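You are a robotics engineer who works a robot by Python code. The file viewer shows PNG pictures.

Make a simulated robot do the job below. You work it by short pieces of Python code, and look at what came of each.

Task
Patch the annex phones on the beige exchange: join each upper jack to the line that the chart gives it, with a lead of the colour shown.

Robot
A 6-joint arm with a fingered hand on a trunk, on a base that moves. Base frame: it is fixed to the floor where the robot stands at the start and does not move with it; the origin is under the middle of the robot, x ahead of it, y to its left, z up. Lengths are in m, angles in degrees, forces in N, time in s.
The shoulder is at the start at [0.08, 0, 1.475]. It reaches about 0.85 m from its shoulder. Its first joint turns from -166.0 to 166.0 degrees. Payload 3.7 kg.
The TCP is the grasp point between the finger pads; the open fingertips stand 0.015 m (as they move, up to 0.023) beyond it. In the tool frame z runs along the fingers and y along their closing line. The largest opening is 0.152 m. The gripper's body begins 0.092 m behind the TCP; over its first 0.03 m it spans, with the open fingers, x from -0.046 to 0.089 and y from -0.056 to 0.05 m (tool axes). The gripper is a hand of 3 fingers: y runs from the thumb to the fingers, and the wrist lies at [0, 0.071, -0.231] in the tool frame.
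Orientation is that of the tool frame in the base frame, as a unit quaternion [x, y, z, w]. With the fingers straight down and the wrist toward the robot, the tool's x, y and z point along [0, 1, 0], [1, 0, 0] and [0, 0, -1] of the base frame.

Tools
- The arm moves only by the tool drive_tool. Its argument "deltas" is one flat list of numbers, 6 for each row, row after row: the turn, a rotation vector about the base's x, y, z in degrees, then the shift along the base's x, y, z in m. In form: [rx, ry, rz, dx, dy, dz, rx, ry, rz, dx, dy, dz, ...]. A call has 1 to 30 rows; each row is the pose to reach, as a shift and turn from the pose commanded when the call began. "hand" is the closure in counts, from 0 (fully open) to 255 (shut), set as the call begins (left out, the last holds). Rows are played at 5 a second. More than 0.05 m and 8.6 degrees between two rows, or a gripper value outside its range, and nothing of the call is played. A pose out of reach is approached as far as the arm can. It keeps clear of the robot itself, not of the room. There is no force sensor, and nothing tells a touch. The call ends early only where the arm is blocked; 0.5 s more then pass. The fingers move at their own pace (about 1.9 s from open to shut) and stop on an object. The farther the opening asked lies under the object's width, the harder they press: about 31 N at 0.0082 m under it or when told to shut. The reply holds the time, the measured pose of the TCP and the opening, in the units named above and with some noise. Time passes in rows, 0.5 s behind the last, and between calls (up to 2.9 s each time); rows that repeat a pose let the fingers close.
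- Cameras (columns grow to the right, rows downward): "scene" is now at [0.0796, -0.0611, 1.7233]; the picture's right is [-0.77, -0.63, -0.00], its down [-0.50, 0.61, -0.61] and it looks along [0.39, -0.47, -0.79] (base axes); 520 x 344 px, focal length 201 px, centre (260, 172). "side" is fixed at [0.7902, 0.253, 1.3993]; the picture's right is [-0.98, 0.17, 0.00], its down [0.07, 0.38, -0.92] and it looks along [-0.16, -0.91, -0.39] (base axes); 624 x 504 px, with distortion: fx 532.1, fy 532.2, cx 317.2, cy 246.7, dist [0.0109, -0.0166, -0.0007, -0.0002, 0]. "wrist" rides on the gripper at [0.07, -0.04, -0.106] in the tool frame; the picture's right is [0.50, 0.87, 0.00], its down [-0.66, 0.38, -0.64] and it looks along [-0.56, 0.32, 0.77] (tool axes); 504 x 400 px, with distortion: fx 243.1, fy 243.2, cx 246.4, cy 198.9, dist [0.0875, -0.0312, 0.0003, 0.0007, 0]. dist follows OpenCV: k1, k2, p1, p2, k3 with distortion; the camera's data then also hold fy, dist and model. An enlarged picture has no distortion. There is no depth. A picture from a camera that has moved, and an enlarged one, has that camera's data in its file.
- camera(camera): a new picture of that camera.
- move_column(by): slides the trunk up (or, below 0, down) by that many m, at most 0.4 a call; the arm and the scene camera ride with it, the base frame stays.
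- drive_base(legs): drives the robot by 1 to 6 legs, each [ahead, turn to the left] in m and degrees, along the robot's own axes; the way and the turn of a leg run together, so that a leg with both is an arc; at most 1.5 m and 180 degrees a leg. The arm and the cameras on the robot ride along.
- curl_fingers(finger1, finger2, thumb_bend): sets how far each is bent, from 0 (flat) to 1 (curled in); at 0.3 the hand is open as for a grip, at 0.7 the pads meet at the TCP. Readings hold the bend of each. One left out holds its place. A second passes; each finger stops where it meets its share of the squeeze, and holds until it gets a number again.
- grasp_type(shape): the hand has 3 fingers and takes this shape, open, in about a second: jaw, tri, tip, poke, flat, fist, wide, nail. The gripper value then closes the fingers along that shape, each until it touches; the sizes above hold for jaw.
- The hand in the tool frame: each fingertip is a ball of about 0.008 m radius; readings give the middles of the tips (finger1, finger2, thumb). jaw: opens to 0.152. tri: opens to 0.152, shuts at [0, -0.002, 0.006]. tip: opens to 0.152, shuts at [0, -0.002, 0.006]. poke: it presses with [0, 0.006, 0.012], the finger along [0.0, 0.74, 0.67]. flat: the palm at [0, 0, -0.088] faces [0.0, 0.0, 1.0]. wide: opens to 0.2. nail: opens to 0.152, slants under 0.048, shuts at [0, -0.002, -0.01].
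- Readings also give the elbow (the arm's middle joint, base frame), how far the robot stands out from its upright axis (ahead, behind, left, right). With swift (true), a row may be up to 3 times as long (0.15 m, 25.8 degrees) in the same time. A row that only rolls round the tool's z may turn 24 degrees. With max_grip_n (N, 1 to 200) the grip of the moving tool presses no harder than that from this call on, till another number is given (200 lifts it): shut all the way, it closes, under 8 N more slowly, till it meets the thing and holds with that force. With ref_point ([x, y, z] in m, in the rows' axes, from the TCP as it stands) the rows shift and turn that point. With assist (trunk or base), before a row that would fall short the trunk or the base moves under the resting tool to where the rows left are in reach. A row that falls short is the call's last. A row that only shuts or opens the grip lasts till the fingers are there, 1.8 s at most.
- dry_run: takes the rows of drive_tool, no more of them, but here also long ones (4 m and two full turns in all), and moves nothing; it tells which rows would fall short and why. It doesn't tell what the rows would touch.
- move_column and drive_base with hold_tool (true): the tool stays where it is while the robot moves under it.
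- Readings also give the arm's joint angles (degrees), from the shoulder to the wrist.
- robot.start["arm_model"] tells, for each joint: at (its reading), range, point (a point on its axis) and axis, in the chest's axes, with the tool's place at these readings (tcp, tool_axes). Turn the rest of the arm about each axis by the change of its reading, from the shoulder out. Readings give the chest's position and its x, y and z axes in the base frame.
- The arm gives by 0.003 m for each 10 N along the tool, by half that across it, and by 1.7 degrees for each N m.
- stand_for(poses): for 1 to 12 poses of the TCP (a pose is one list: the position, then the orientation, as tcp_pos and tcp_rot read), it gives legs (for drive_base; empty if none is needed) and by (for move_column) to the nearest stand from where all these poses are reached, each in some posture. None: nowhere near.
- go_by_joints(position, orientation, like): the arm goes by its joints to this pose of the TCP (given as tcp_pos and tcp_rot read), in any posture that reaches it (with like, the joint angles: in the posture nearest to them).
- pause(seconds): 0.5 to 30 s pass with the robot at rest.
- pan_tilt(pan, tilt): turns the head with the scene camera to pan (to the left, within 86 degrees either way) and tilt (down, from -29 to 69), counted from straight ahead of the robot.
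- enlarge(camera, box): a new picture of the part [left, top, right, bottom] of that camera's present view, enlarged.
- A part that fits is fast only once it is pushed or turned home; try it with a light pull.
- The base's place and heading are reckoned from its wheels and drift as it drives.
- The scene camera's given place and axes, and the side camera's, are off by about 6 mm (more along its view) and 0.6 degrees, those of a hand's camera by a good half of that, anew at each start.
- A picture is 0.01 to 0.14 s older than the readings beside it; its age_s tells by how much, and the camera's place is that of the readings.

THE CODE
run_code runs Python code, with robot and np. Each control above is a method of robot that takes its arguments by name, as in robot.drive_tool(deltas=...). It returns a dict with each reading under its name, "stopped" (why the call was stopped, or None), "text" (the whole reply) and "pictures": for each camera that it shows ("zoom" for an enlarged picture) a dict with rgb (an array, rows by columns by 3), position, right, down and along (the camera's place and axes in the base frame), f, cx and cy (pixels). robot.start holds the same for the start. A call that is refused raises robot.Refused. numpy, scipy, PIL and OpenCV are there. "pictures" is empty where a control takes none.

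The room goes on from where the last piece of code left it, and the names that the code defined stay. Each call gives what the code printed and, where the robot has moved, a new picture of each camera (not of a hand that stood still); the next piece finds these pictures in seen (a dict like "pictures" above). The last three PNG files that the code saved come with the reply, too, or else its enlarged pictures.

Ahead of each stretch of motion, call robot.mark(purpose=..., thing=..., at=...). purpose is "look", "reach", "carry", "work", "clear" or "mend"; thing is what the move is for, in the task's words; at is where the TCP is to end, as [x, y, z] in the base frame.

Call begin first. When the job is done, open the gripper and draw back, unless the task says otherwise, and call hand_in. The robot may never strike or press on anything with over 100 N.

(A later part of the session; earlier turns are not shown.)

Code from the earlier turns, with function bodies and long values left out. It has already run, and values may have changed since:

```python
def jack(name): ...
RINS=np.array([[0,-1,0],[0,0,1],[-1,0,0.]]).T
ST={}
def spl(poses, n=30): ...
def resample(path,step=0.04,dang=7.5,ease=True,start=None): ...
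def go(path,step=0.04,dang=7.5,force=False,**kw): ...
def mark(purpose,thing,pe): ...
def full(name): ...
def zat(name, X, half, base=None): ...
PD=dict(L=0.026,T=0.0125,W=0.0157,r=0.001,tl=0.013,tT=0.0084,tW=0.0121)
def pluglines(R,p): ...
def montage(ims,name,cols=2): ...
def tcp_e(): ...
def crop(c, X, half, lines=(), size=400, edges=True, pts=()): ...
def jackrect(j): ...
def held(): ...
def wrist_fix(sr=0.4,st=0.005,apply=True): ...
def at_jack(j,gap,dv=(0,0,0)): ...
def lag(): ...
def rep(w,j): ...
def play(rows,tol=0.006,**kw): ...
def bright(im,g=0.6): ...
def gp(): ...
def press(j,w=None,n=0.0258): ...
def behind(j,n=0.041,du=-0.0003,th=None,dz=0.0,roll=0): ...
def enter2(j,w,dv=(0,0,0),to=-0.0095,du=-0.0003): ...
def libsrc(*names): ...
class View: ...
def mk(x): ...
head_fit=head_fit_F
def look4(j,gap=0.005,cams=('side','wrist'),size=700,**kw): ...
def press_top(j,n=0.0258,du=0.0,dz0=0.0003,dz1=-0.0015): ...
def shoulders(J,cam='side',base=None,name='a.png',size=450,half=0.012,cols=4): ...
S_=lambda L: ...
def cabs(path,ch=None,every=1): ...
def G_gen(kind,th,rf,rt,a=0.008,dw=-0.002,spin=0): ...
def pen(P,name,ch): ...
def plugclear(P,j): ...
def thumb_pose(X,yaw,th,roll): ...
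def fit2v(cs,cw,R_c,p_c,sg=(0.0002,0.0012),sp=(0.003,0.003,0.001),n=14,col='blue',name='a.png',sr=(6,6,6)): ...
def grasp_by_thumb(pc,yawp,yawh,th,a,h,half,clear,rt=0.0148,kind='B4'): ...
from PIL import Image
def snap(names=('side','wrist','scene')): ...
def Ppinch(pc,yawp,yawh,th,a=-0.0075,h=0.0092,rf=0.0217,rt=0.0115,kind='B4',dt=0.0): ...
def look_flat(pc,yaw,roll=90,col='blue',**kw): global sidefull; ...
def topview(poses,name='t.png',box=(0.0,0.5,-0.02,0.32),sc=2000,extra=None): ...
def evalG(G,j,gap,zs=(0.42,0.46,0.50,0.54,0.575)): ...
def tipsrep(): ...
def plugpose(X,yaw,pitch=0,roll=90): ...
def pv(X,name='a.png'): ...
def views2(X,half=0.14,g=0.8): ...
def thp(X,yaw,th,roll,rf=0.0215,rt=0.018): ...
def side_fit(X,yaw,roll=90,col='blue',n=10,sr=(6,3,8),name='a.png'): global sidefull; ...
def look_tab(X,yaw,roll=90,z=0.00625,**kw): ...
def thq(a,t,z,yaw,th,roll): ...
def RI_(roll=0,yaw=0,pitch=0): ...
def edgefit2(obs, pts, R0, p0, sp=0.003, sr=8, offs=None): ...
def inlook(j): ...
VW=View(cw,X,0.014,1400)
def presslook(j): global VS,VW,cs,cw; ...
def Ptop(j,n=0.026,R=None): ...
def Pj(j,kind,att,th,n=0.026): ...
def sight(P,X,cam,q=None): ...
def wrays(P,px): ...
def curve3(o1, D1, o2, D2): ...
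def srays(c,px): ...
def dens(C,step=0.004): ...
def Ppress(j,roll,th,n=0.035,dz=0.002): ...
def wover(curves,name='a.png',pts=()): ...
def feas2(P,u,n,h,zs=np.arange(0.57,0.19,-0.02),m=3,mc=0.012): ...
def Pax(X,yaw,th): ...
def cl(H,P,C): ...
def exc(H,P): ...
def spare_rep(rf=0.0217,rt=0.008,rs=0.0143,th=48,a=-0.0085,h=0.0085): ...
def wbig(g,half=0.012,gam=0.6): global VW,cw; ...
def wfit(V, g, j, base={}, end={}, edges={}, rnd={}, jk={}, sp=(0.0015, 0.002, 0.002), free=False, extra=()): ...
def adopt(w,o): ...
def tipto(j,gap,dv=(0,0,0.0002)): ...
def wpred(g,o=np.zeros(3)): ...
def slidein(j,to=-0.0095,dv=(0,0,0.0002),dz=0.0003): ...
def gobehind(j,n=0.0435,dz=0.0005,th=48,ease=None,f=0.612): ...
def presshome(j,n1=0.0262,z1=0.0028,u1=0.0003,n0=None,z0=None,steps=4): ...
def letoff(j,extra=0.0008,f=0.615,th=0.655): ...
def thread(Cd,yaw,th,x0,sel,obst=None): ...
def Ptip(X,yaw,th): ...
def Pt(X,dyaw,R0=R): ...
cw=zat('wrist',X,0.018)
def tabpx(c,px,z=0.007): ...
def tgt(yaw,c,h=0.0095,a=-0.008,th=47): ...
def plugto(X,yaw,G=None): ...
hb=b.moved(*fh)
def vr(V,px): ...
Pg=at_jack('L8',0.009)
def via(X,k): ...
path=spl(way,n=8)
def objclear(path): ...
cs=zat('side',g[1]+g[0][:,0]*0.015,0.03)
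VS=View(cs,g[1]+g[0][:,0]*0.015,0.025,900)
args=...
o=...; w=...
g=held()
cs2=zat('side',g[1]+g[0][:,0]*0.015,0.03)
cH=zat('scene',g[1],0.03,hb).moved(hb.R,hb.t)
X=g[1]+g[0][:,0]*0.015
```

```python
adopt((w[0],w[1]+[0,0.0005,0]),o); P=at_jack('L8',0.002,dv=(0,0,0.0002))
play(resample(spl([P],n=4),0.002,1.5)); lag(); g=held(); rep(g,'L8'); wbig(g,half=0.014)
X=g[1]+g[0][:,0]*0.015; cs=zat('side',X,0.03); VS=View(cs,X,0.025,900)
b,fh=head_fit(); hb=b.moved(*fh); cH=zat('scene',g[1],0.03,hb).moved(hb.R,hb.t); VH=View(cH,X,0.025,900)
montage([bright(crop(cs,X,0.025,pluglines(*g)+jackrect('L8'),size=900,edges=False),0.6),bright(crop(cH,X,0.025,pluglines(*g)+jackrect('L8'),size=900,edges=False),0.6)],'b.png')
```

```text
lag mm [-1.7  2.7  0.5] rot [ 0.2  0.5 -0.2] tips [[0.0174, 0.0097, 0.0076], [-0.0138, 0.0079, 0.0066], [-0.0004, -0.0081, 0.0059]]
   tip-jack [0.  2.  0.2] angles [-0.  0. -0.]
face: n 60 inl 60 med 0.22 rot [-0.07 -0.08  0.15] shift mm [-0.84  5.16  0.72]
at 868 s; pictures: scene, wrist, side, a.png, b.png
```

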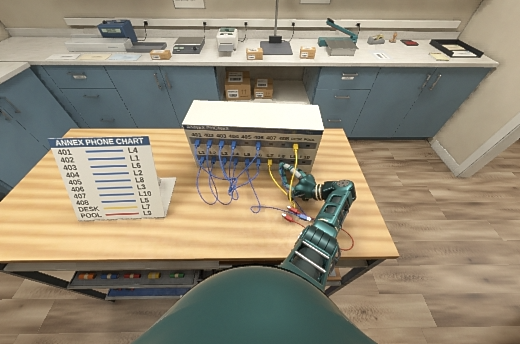

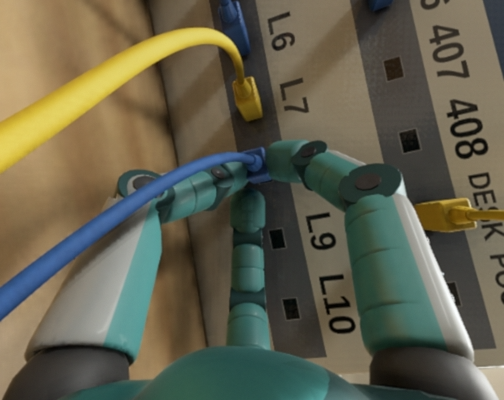

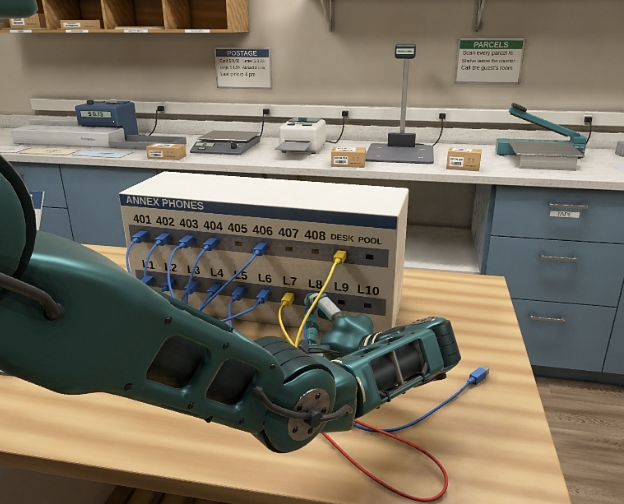

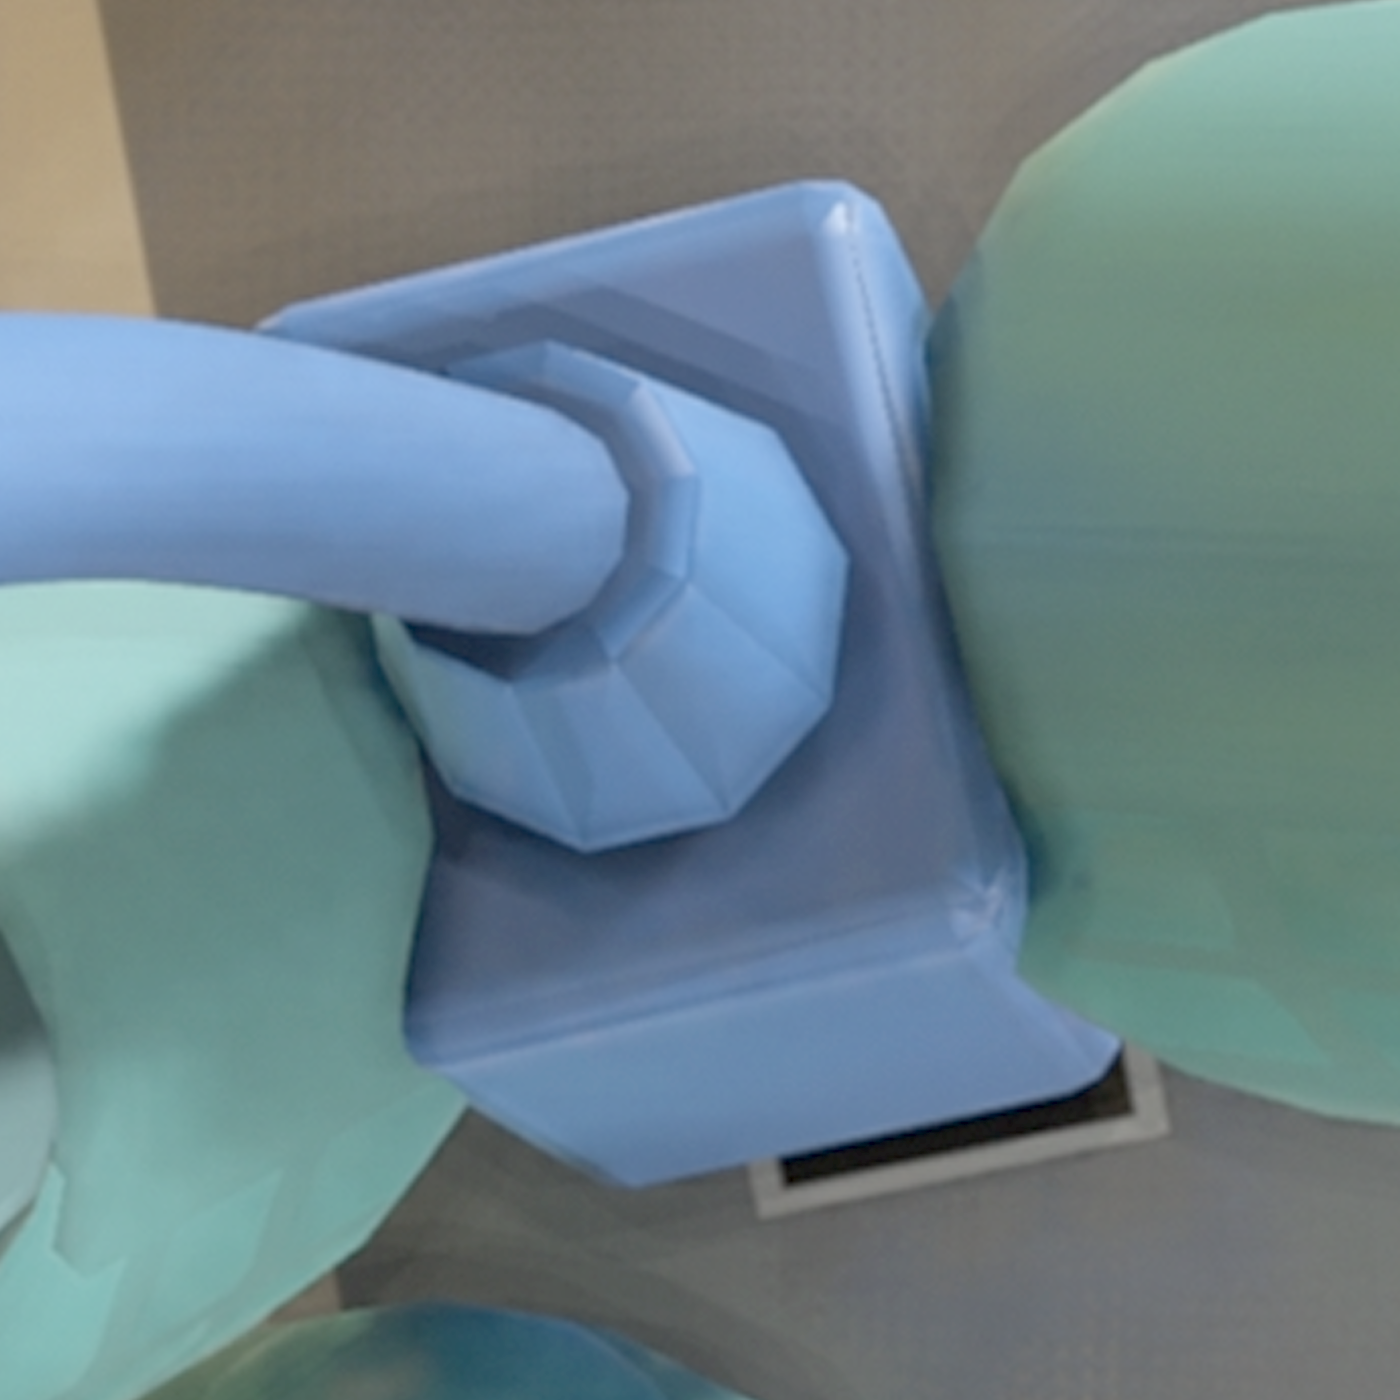

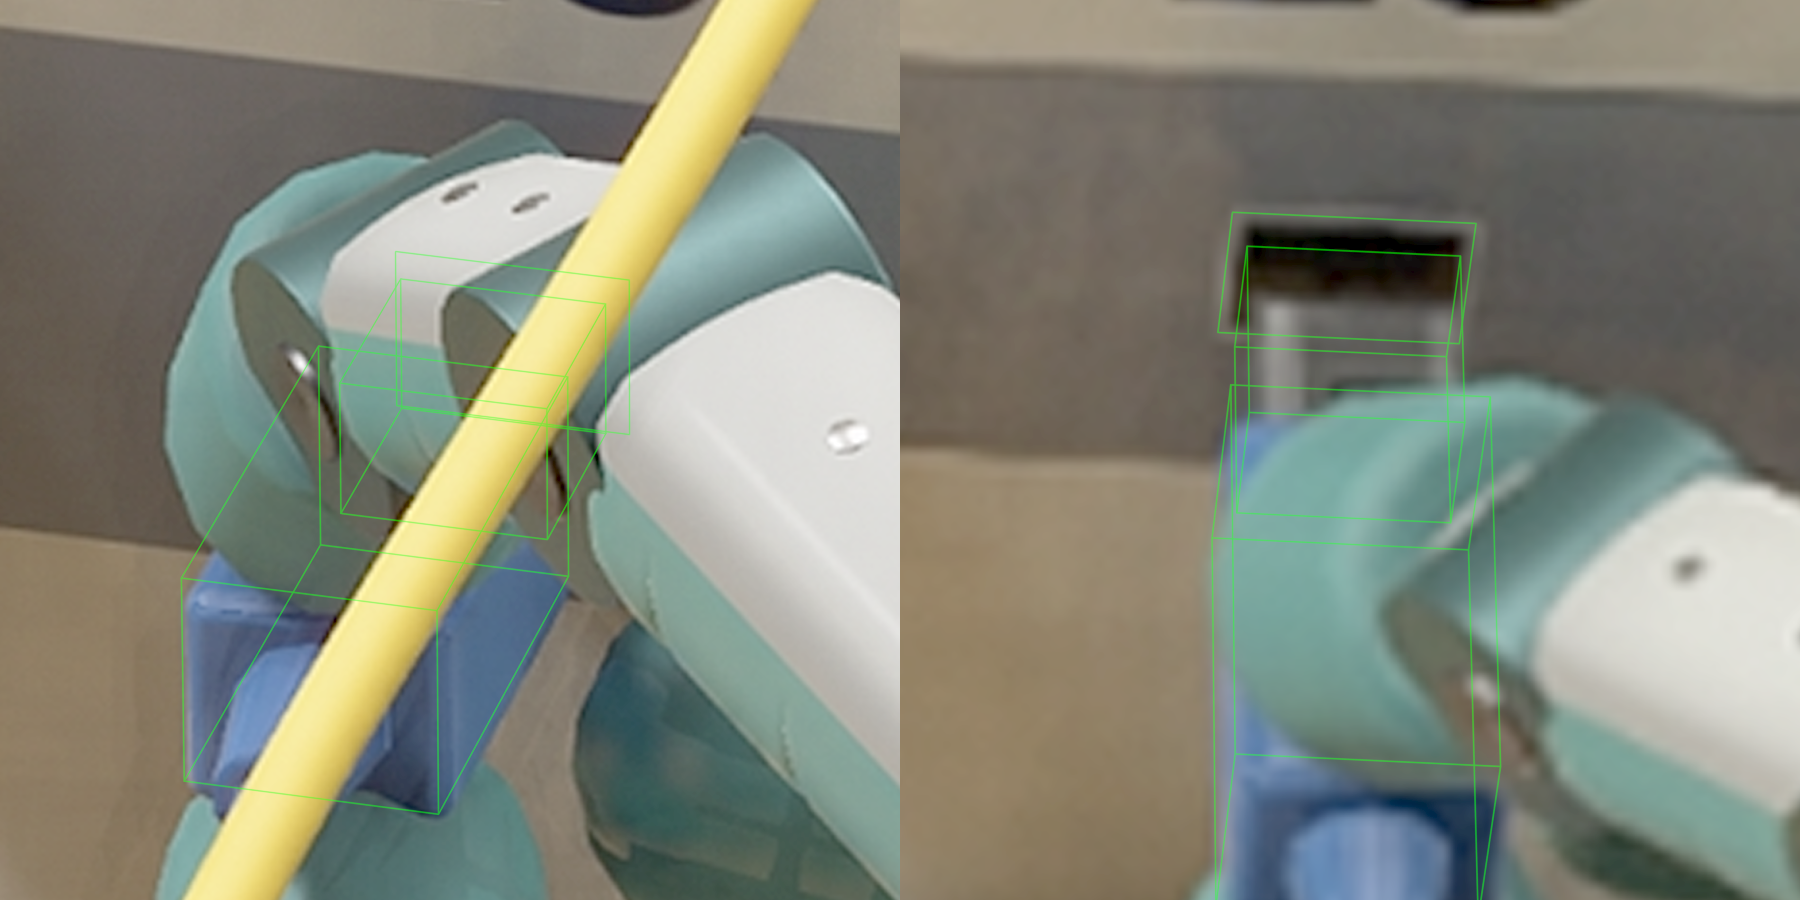

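```python
g=held()
args=dict(base={2:(730,818),3:(585,853),4:(451,792),1:(833,700),0:(851,560),-1:(779,430)},end={2:(615,662),3:(511,685),4:(416,647),1:(688,579),0:(698,476),-1:(645,384),-2:(553,341)},edges={'-0-':[(330,295),(770,188)],'+0+':[(670,1183),(1040,1101)],'0-+':[(480,1103),(600,1172)]},jk={(-1,-1,0):(784,1188),(-1,-1,1):(759,1219),(-1,1,0):(1134,1112),(-1,1,1):(1169,1131)},sp=(0.002,0.002,0.002))
w1,o1_=wfit(VW,g,'L8',**args)
w,o=wfit(VW,g,'L8',**args,extra=[(VS,'-0-',[(187,640),(191,760)]),(VS,'0-+',[(470,780),(545,645)]),(VS,'--0',[(385,803),(425,812)])])
cmd0=ST['cmd']; tb0=ST['tbe'].copy(); wrist_fix(); rep(held(),'L8'); ST['cmd']=cmd0; ST['tbe']=tb0
```

```text
res [1.1, -0.3, 1.3, -0.9, 1.8, -0.3, 0.5, 1.4, 0.4, -0.6, 0.4, 0.2, -0.7, -0.1, -0.6, 0.1, -0.7, -0.9, -0.8, 0.4, -0.2, -0.5, 0.2, -0.3, -0.8, 0.2, -0.4, -0.7, 1.4, 0.6, -1.4, -1.1, -1.9, 0.2, -1.2, 0.9, 1.3, -0.6, 1.1, 0.1]
cam off [-0.36  0.24 -0.7 ] boot [4.37 2.91 9.52] sd [0.3 0.1 0.2 0.6 0.1 0.1]
   tip-jack [-0.61  3.85 -0.23] angles [0.2 0.3 0.1]
   pinch in plug [[-5.1, 12.6, 0.3], [-6.7, -12.5, 1.4]]
res [0.9, -0.6, 1.3, -1.2, 1.9, -0.4, 0.2, 1.0, -0.0, -0.8, -0.1, 0.2, -0.5, -0.6, -0.3, -0.3, -0.3, -1.1, -0.8, 0.1, -0.2, -0.7, 0.1, -0.4, -0.8, 0.3, -1.9, -1.7, 1.3, 0.9, -0.5, -1.1, -2.4, 0.5, -1.7, 1.2, 1.2, -0.4, 1.0, 0.4, -3.1, -2.2, 1.6, 2.2, -2.9, -1.5]
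cam off [-0.25 -0.43 -0.73] boot [4.39 2.93 9.45] sd [0.3 0.1 0.2 0.2 0.1 0.1]
   tip-jack [-0.41  2.   -0.42] angles [0.1 0.1 0. ]
   pinch in plug [[-6.3, 12.8, 0.5], [-7.9, -12.4, 1.6]]
face: n 13 inl 13 med 0.6 rot [-0.01  0.43 -0.14] shift mm [-0.13  2.59 -0.25]
   tip-jack [-0.65  4.52 -0.22] angles [-0.4 -0.1  0. ]
at 868 s; pictures: 3933_zoom.png, 3934_zoom.png, 3935_zoom.png
```

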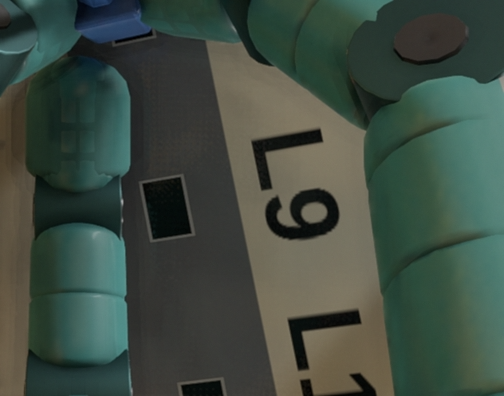

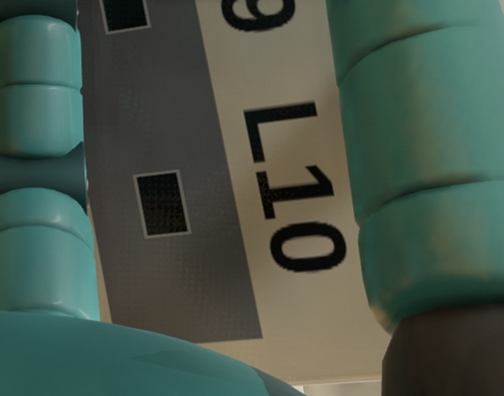

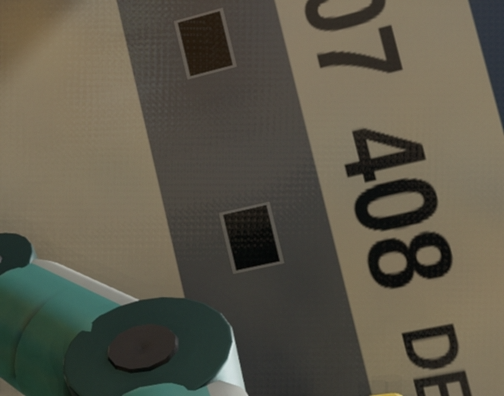

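```python
adopt((w1[0],w1[1]+[0.0001,-0.0005,-0.0001]),o1_)
print(enter2('L8',held(),dv=(0,0,0.0001))); w=inlook('L8')
X=jack('L8')+[0,0.01,0]; cH=zat('scene',X,0.03,hb).moved(hb.R,hb.t)
Image.fromarray(bright(crop(cH,X,0.025,pluglines(*w)+jackrect('L8'),size=800,edges=False),0.6)).save('b.png')
```

```text
lag mm [-1.4  3.7  2.8] rot [ 0.1  0.5 -0.1] tips [[0.0174, 0.0097, 0.0076], [-0.0138, 0.0079, 0.0066], [-0.0004, -0.0081, 0.0059]]
held back mm 1.2
lag mm [-0.7  5.   1.4] rot [0.2 0.4 0.2] tips [[0.0174, 0.0097, 0.0076], [-0.0138, 0.0079, 0.0066], [-0.0004, -0.0081, 0.0059]]
True
face: n 13 inl 13 med 0.65 rot [0.12 0.37 0.01] shift mm [-0.24 -0.23  1.04]
   tip-jack [-0.61 -4.64  0.62] angles [-0.1  0.4 -0.1]
actual-cmd [-0.36  4.87  0.65]
at 870 s; pictures: scene, wrist, side, a.png, b.png
```

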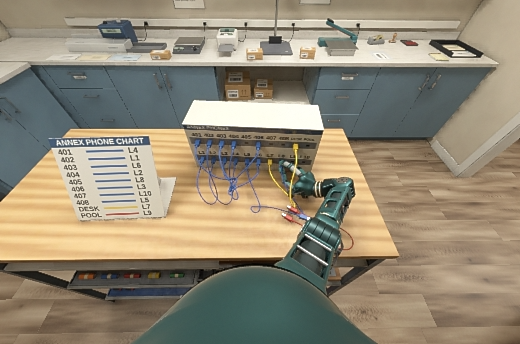

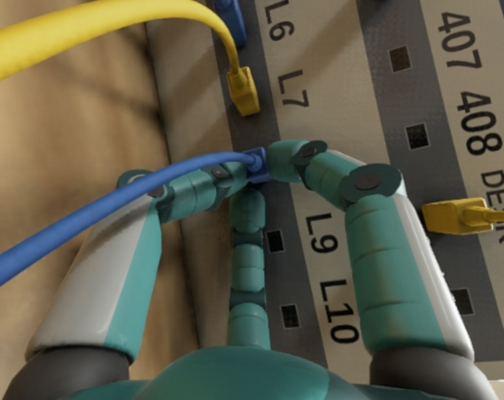

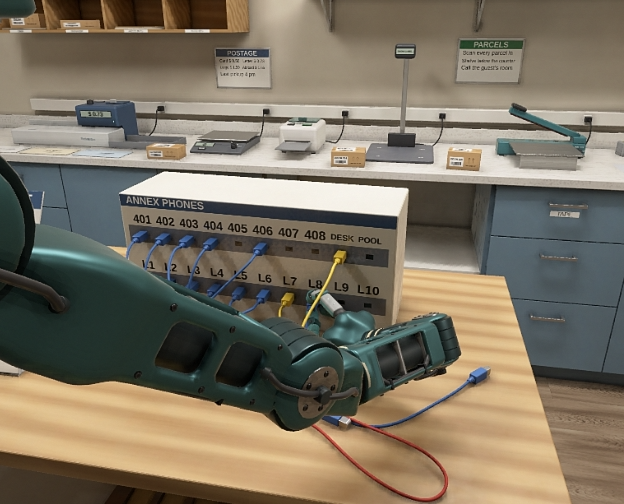

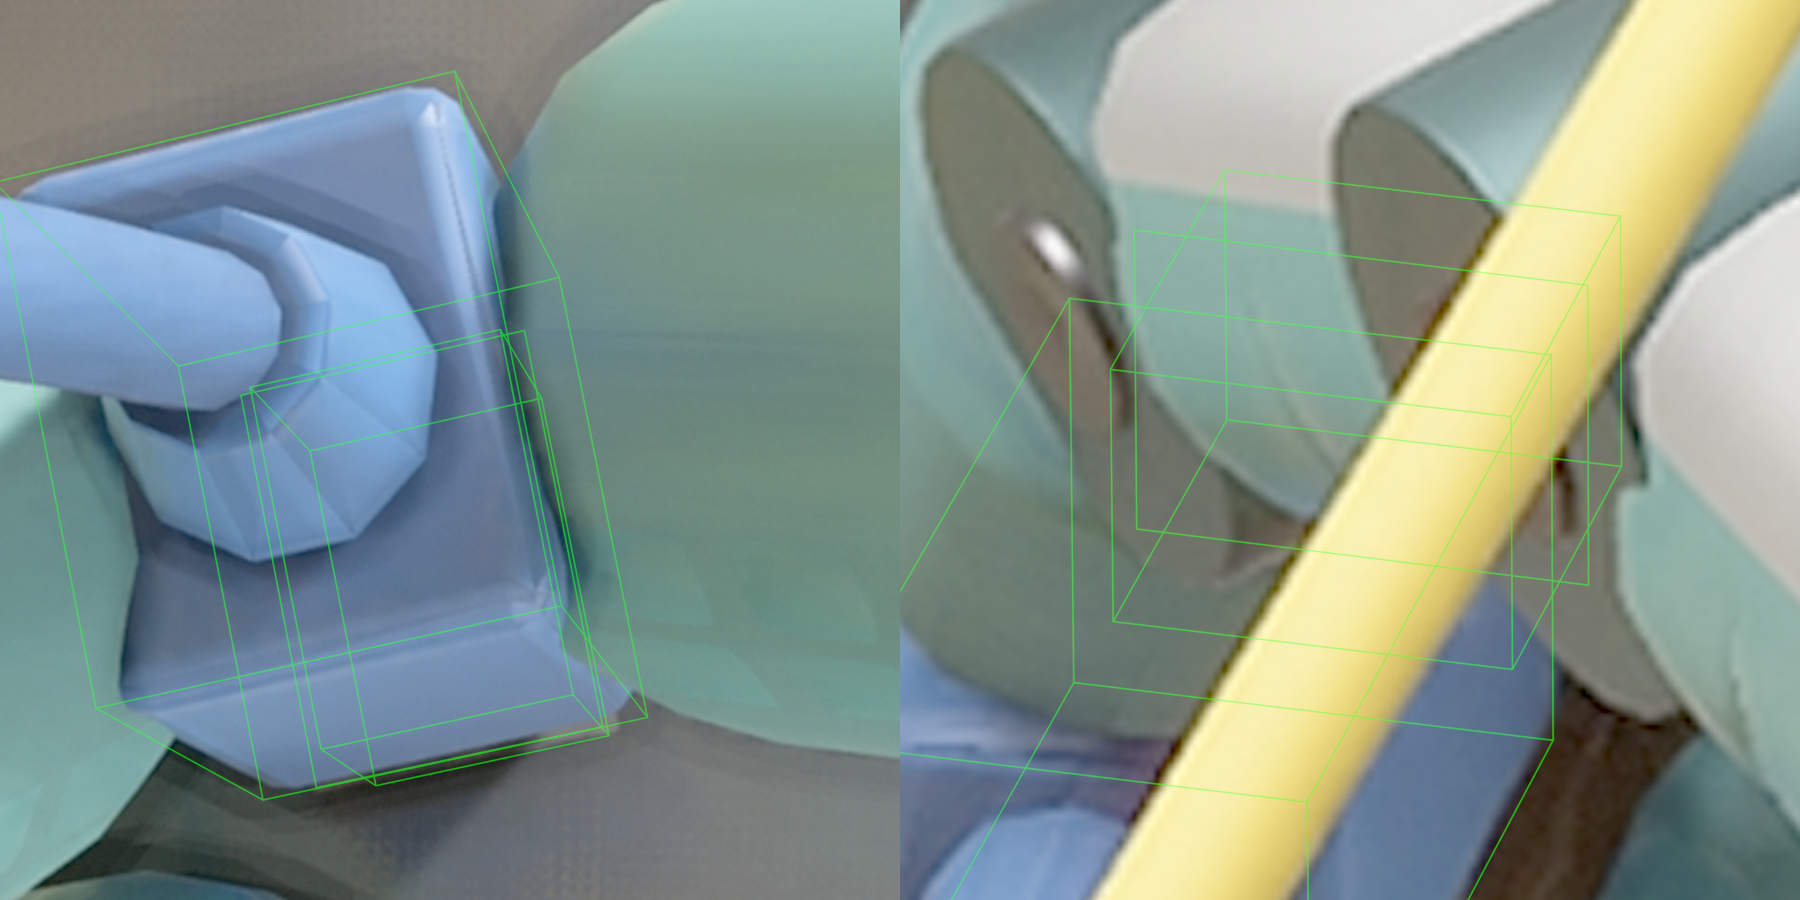

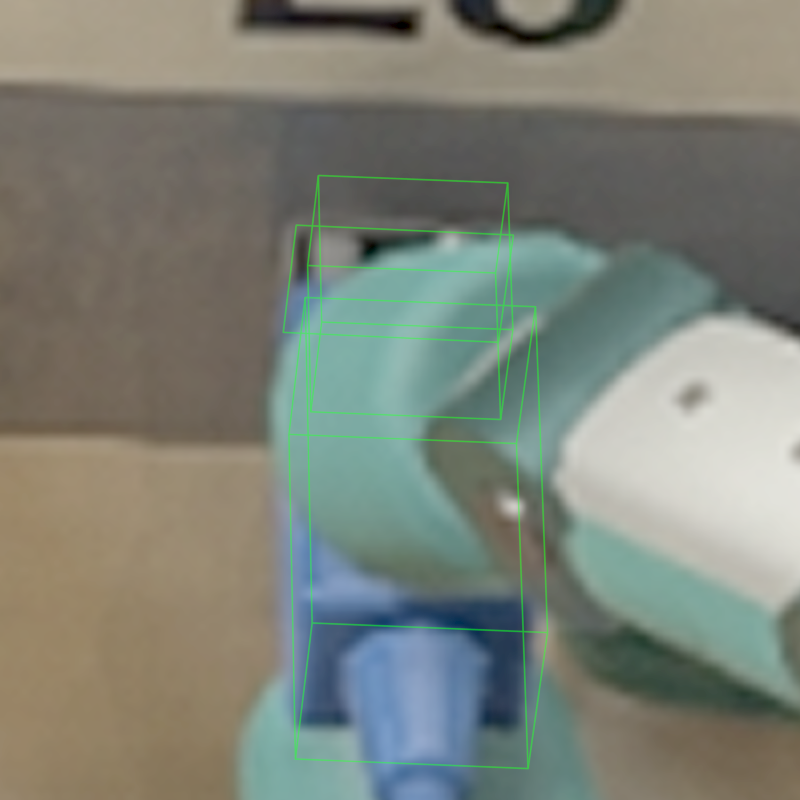

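```python
p,R_=tcp_e(); play([(p+[0,0.0022,0],R_)],tol=0.012); wrist_fix(sr=0.25,st=0.004); lag()
print('gp',((tcp_e()[0]+tcp_e()[1]@gp()-jack('L8'))*1e3).round(1))
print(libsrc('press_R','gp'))
mark('work','blue lead for 405-L8: press home in L8',tcp_e()[0]+[0,0.006,0])
behind('L8',n=0.0415); wrist_fix(sr=0.25,st=0.003)
print('gp',((tcp_e()[0]+tcp_e()[1]@gp()-jack('L8'))*1e3).round(1))
L=pluglines(RINS,jack('L8')+[0,PD['L']/2+0.0063,0])[:12]
X=jack('L8')+[0,0.028,0]; cw=zat('wrist',X,0.02); cH=zat('scene',X,0.03,hb).moved(hb.R,hb.t)
montage([bright(crop(cw,X,0.018,L,size=800,edges=False),0.55),bright(crop(cH,X,0.03,L,size=800,edges=False),0.6)],'a.png')
```

```text
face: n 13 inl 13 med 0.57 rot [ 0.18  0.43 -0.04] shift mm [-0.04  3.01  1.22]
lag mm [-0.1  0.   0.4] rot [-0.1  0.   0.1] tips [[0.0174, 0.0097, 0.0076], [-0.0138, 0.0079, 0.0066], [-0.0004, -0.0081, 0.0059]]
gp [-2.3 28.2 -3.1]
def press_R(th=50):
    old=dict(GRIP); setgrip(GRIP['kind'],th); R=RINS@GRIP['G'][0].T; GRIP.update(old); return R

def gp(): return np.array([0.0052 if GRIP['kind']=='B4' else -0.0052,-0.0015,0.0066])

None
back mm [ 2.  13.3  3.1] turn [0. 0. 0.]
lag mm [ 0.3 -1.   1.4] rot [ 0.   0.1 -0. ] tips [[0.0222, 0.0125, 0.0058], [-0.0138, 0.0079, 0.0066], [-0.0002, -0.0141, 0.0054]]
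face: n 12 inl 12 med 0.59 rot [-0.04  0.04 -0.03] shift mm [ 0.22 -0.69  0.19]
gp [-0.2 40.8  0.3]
at 872 s; pictures: scene, wrist, side, a.png
```

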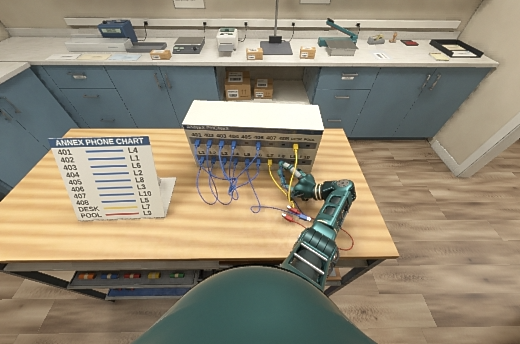

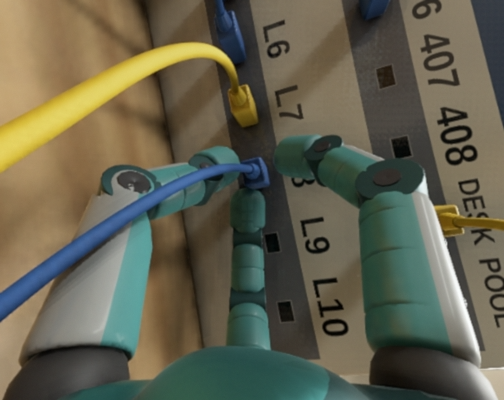

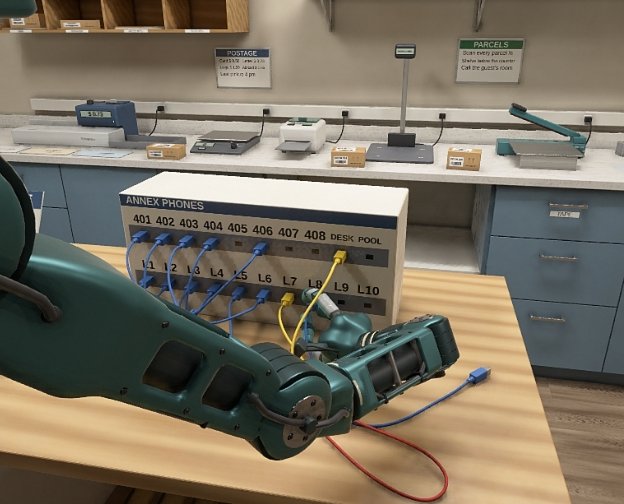

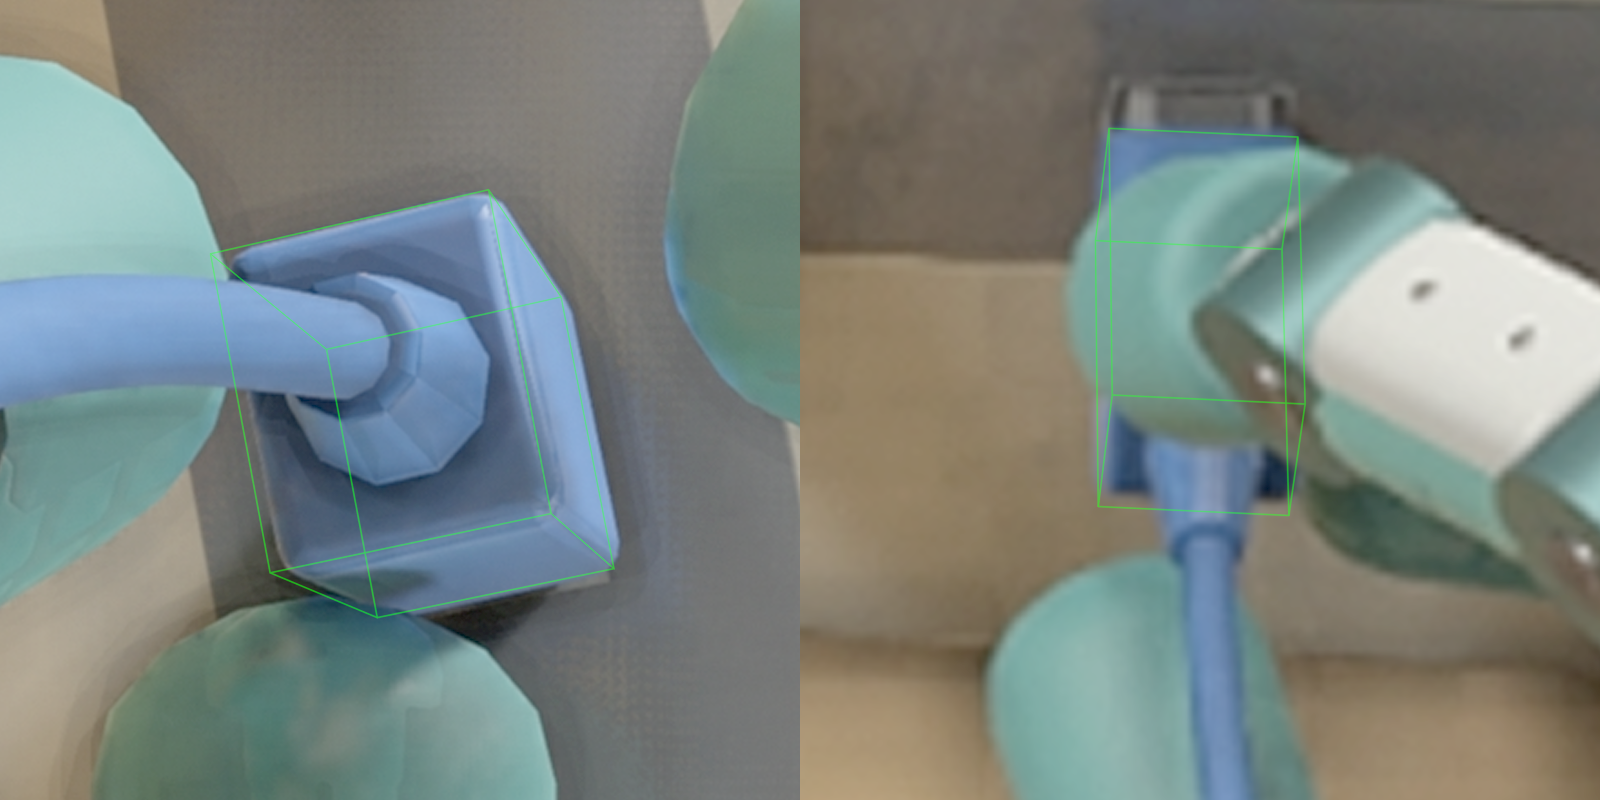

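```python
press('L8'); presslook('L8')
X=jack('L8')+[0,0.012,0]; b,fh=head_fit(); hb=b.moved(*fh); cH=zat('scene',X,0.03,hb).moved(hb.R,hb.t)
Image.fromarray(bright(crop(cH,X,0.025,pluglines(RINS,jack('L8')+[0,PD['L']/2,0])[:12],size=800,edges=False),0.6)).save('b.png')
```

```text
lag mm [-0.3  1.7  0. ] rot [-0.1  0.1  0.1] tips [[0.0104, 0.0058, 0.0063], [-0.0138, 0.0079, 0.0066], [-0.0001, -0.009, 0.0067]]
ok qmin [  35.   39.   39.   60. -102.  -51.] qmax [  35.   43.   46.   61. -100.  -48.] end [  35.   43.   40.   60. -100.  -51.] jump 2.7 {'table': 18, 'exch': 4, 'chart': 422, 'plugs': 29}
lag mm [-0.6  9.9 -0.2] rot [ 0.1 -0.4  0.8] tips [[0.0104, 0.0058, 0.0063], [-0.0138, 0.0079, 0.0066], [-0.0001, -0.0099, 0.0077]]
face: n 12 inl 12 med 0.36 rot [-0.2   0.11 -0.21] shift mm [ 1.08 -1.29  0.49]
gp-jack [-1.4 34.3  1.5] cmd [-1.4 25.8  0.7]
face: n 61 inl 61 med 0.22 rot [-0.07 -0.08  0.15] shift mm [-0.8   5.08  1.53]
at 875 s; pictures: scene, wrist, side, a.png, b.png
```

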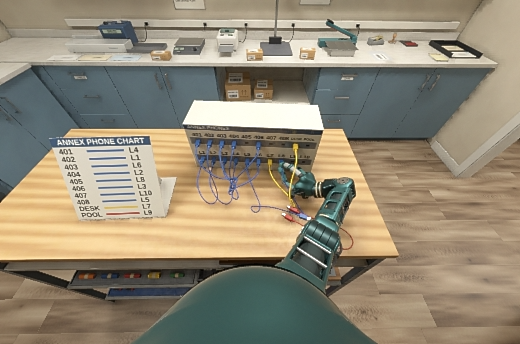

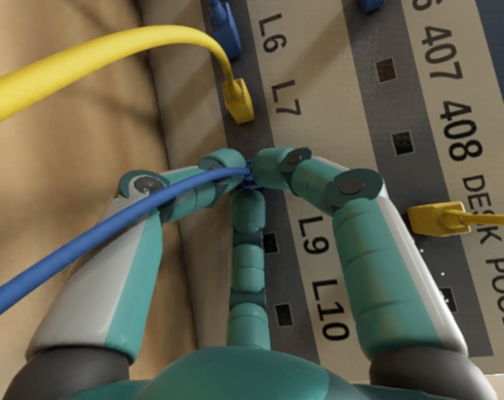

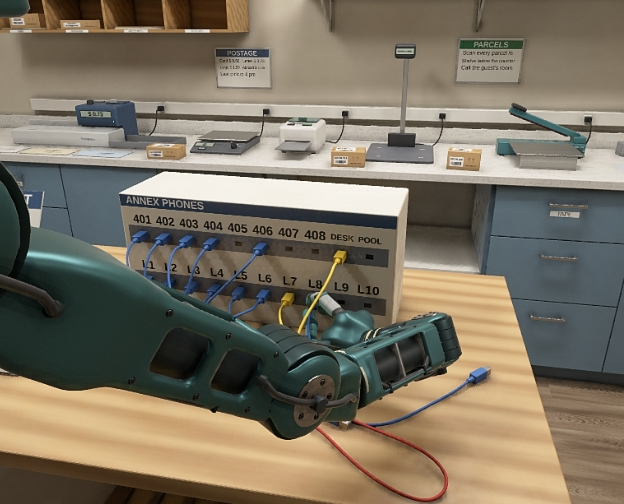

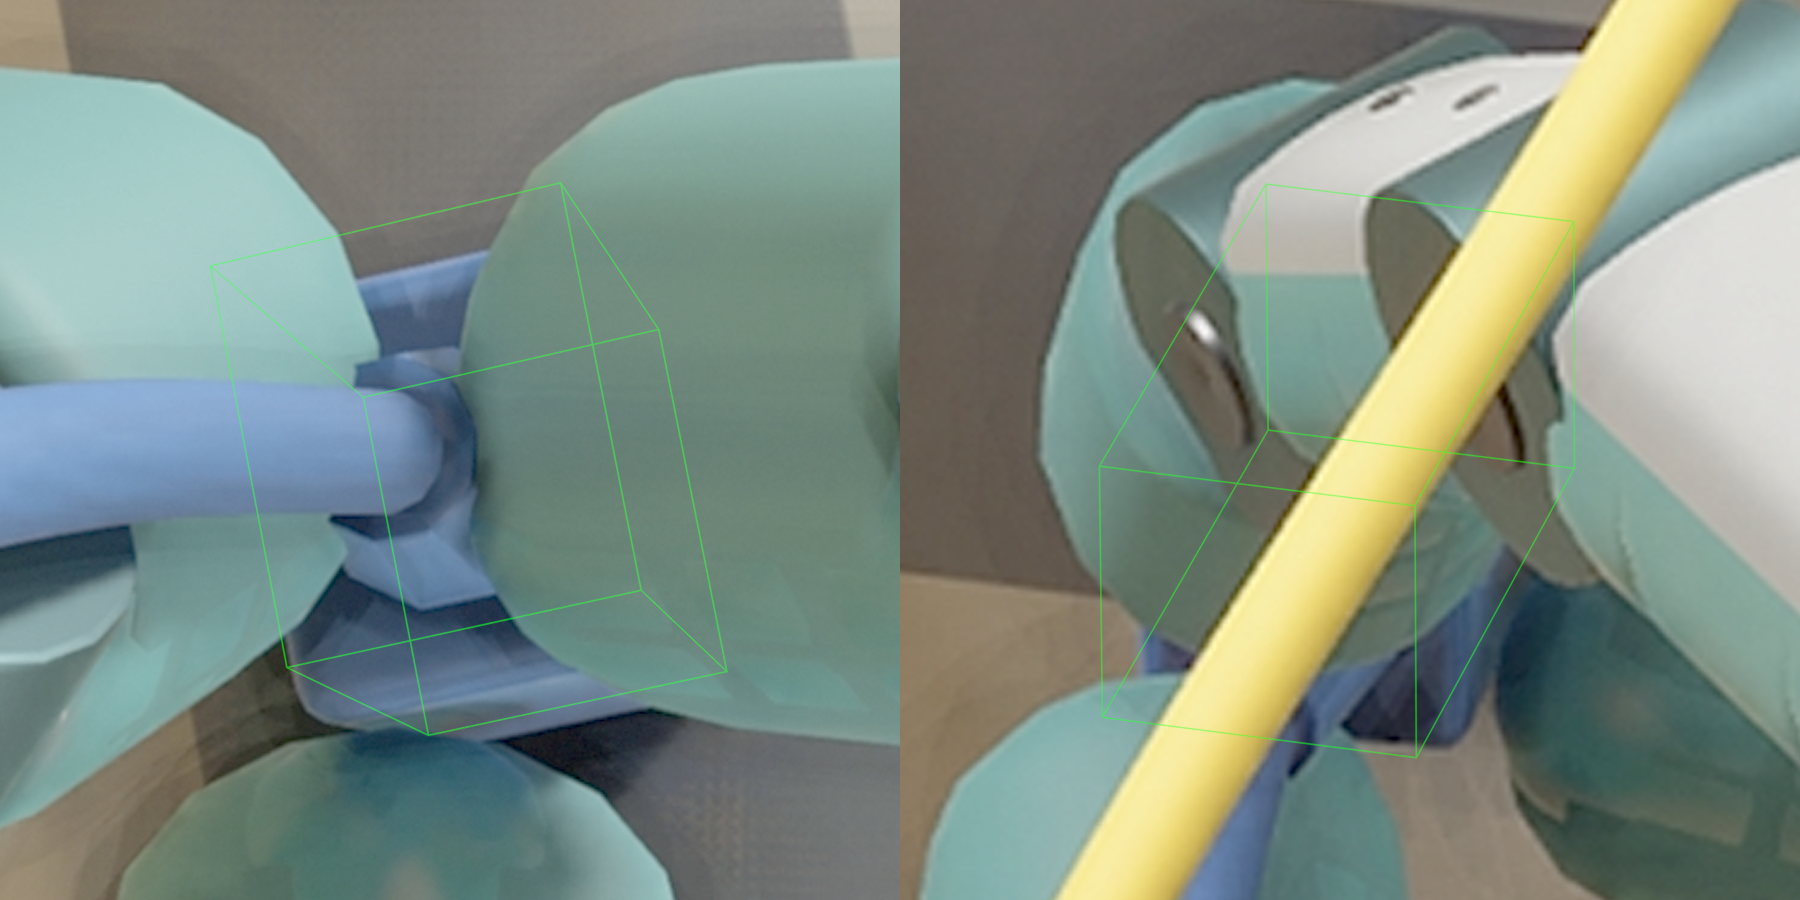

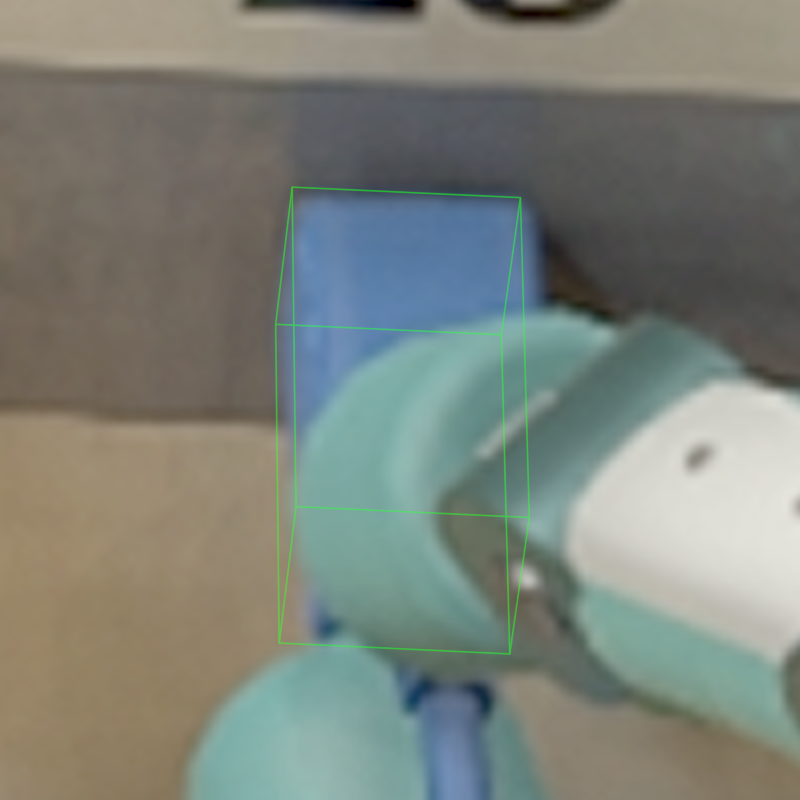

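```python
p,R_=tcp_e(); play([(p+[0.0012,0,0],R_),(p+[0.002,0,0],R_)],tol=0.014); lag(); presslook('L8')
X=jack('L8')+[0,0.012,0]; cH=zat('scene',X,0.03,hb).moved(hb.R,hb.t)
Image.fromarray(bright(crop(cH,X,0.025,pluglines(RINS,jack('L8')+[0,PD['L']/2,0])[:12],size=700,edges=False),0.6)).save('b.png')
sidefull=full('side'); X2=tabpx(sidefull,(478,376)); print(X2)
c=zat('side',X2,0.04,sidefull); Image.fromarray(bright(crop(c,X2,0.04,size=700,edges=False),0.7)).save('c.png')
```

```text
lag mm [-1.9  8.9  0.1] rot [ 0.  -0.4  0.6] tips [[0.0104, 0.0058, 0.0063], [-0.0138, 0.0079, 0.0066], [-0.0001, -0.0099, 0.0077]]
face: n 12 inl 12 med 0.42 rot [-0.16  0.07 -0.09] shift mm [ 0.92 -0.49  0.24]
gp-jack [-0.6 34.2  1.4] cmd [ 0.6 25.8  0.7]
[-0.1428  0.0761  0.007 ]
at 875 s; pictures: scene, wrist, side, a.png, b.png, c.png
```

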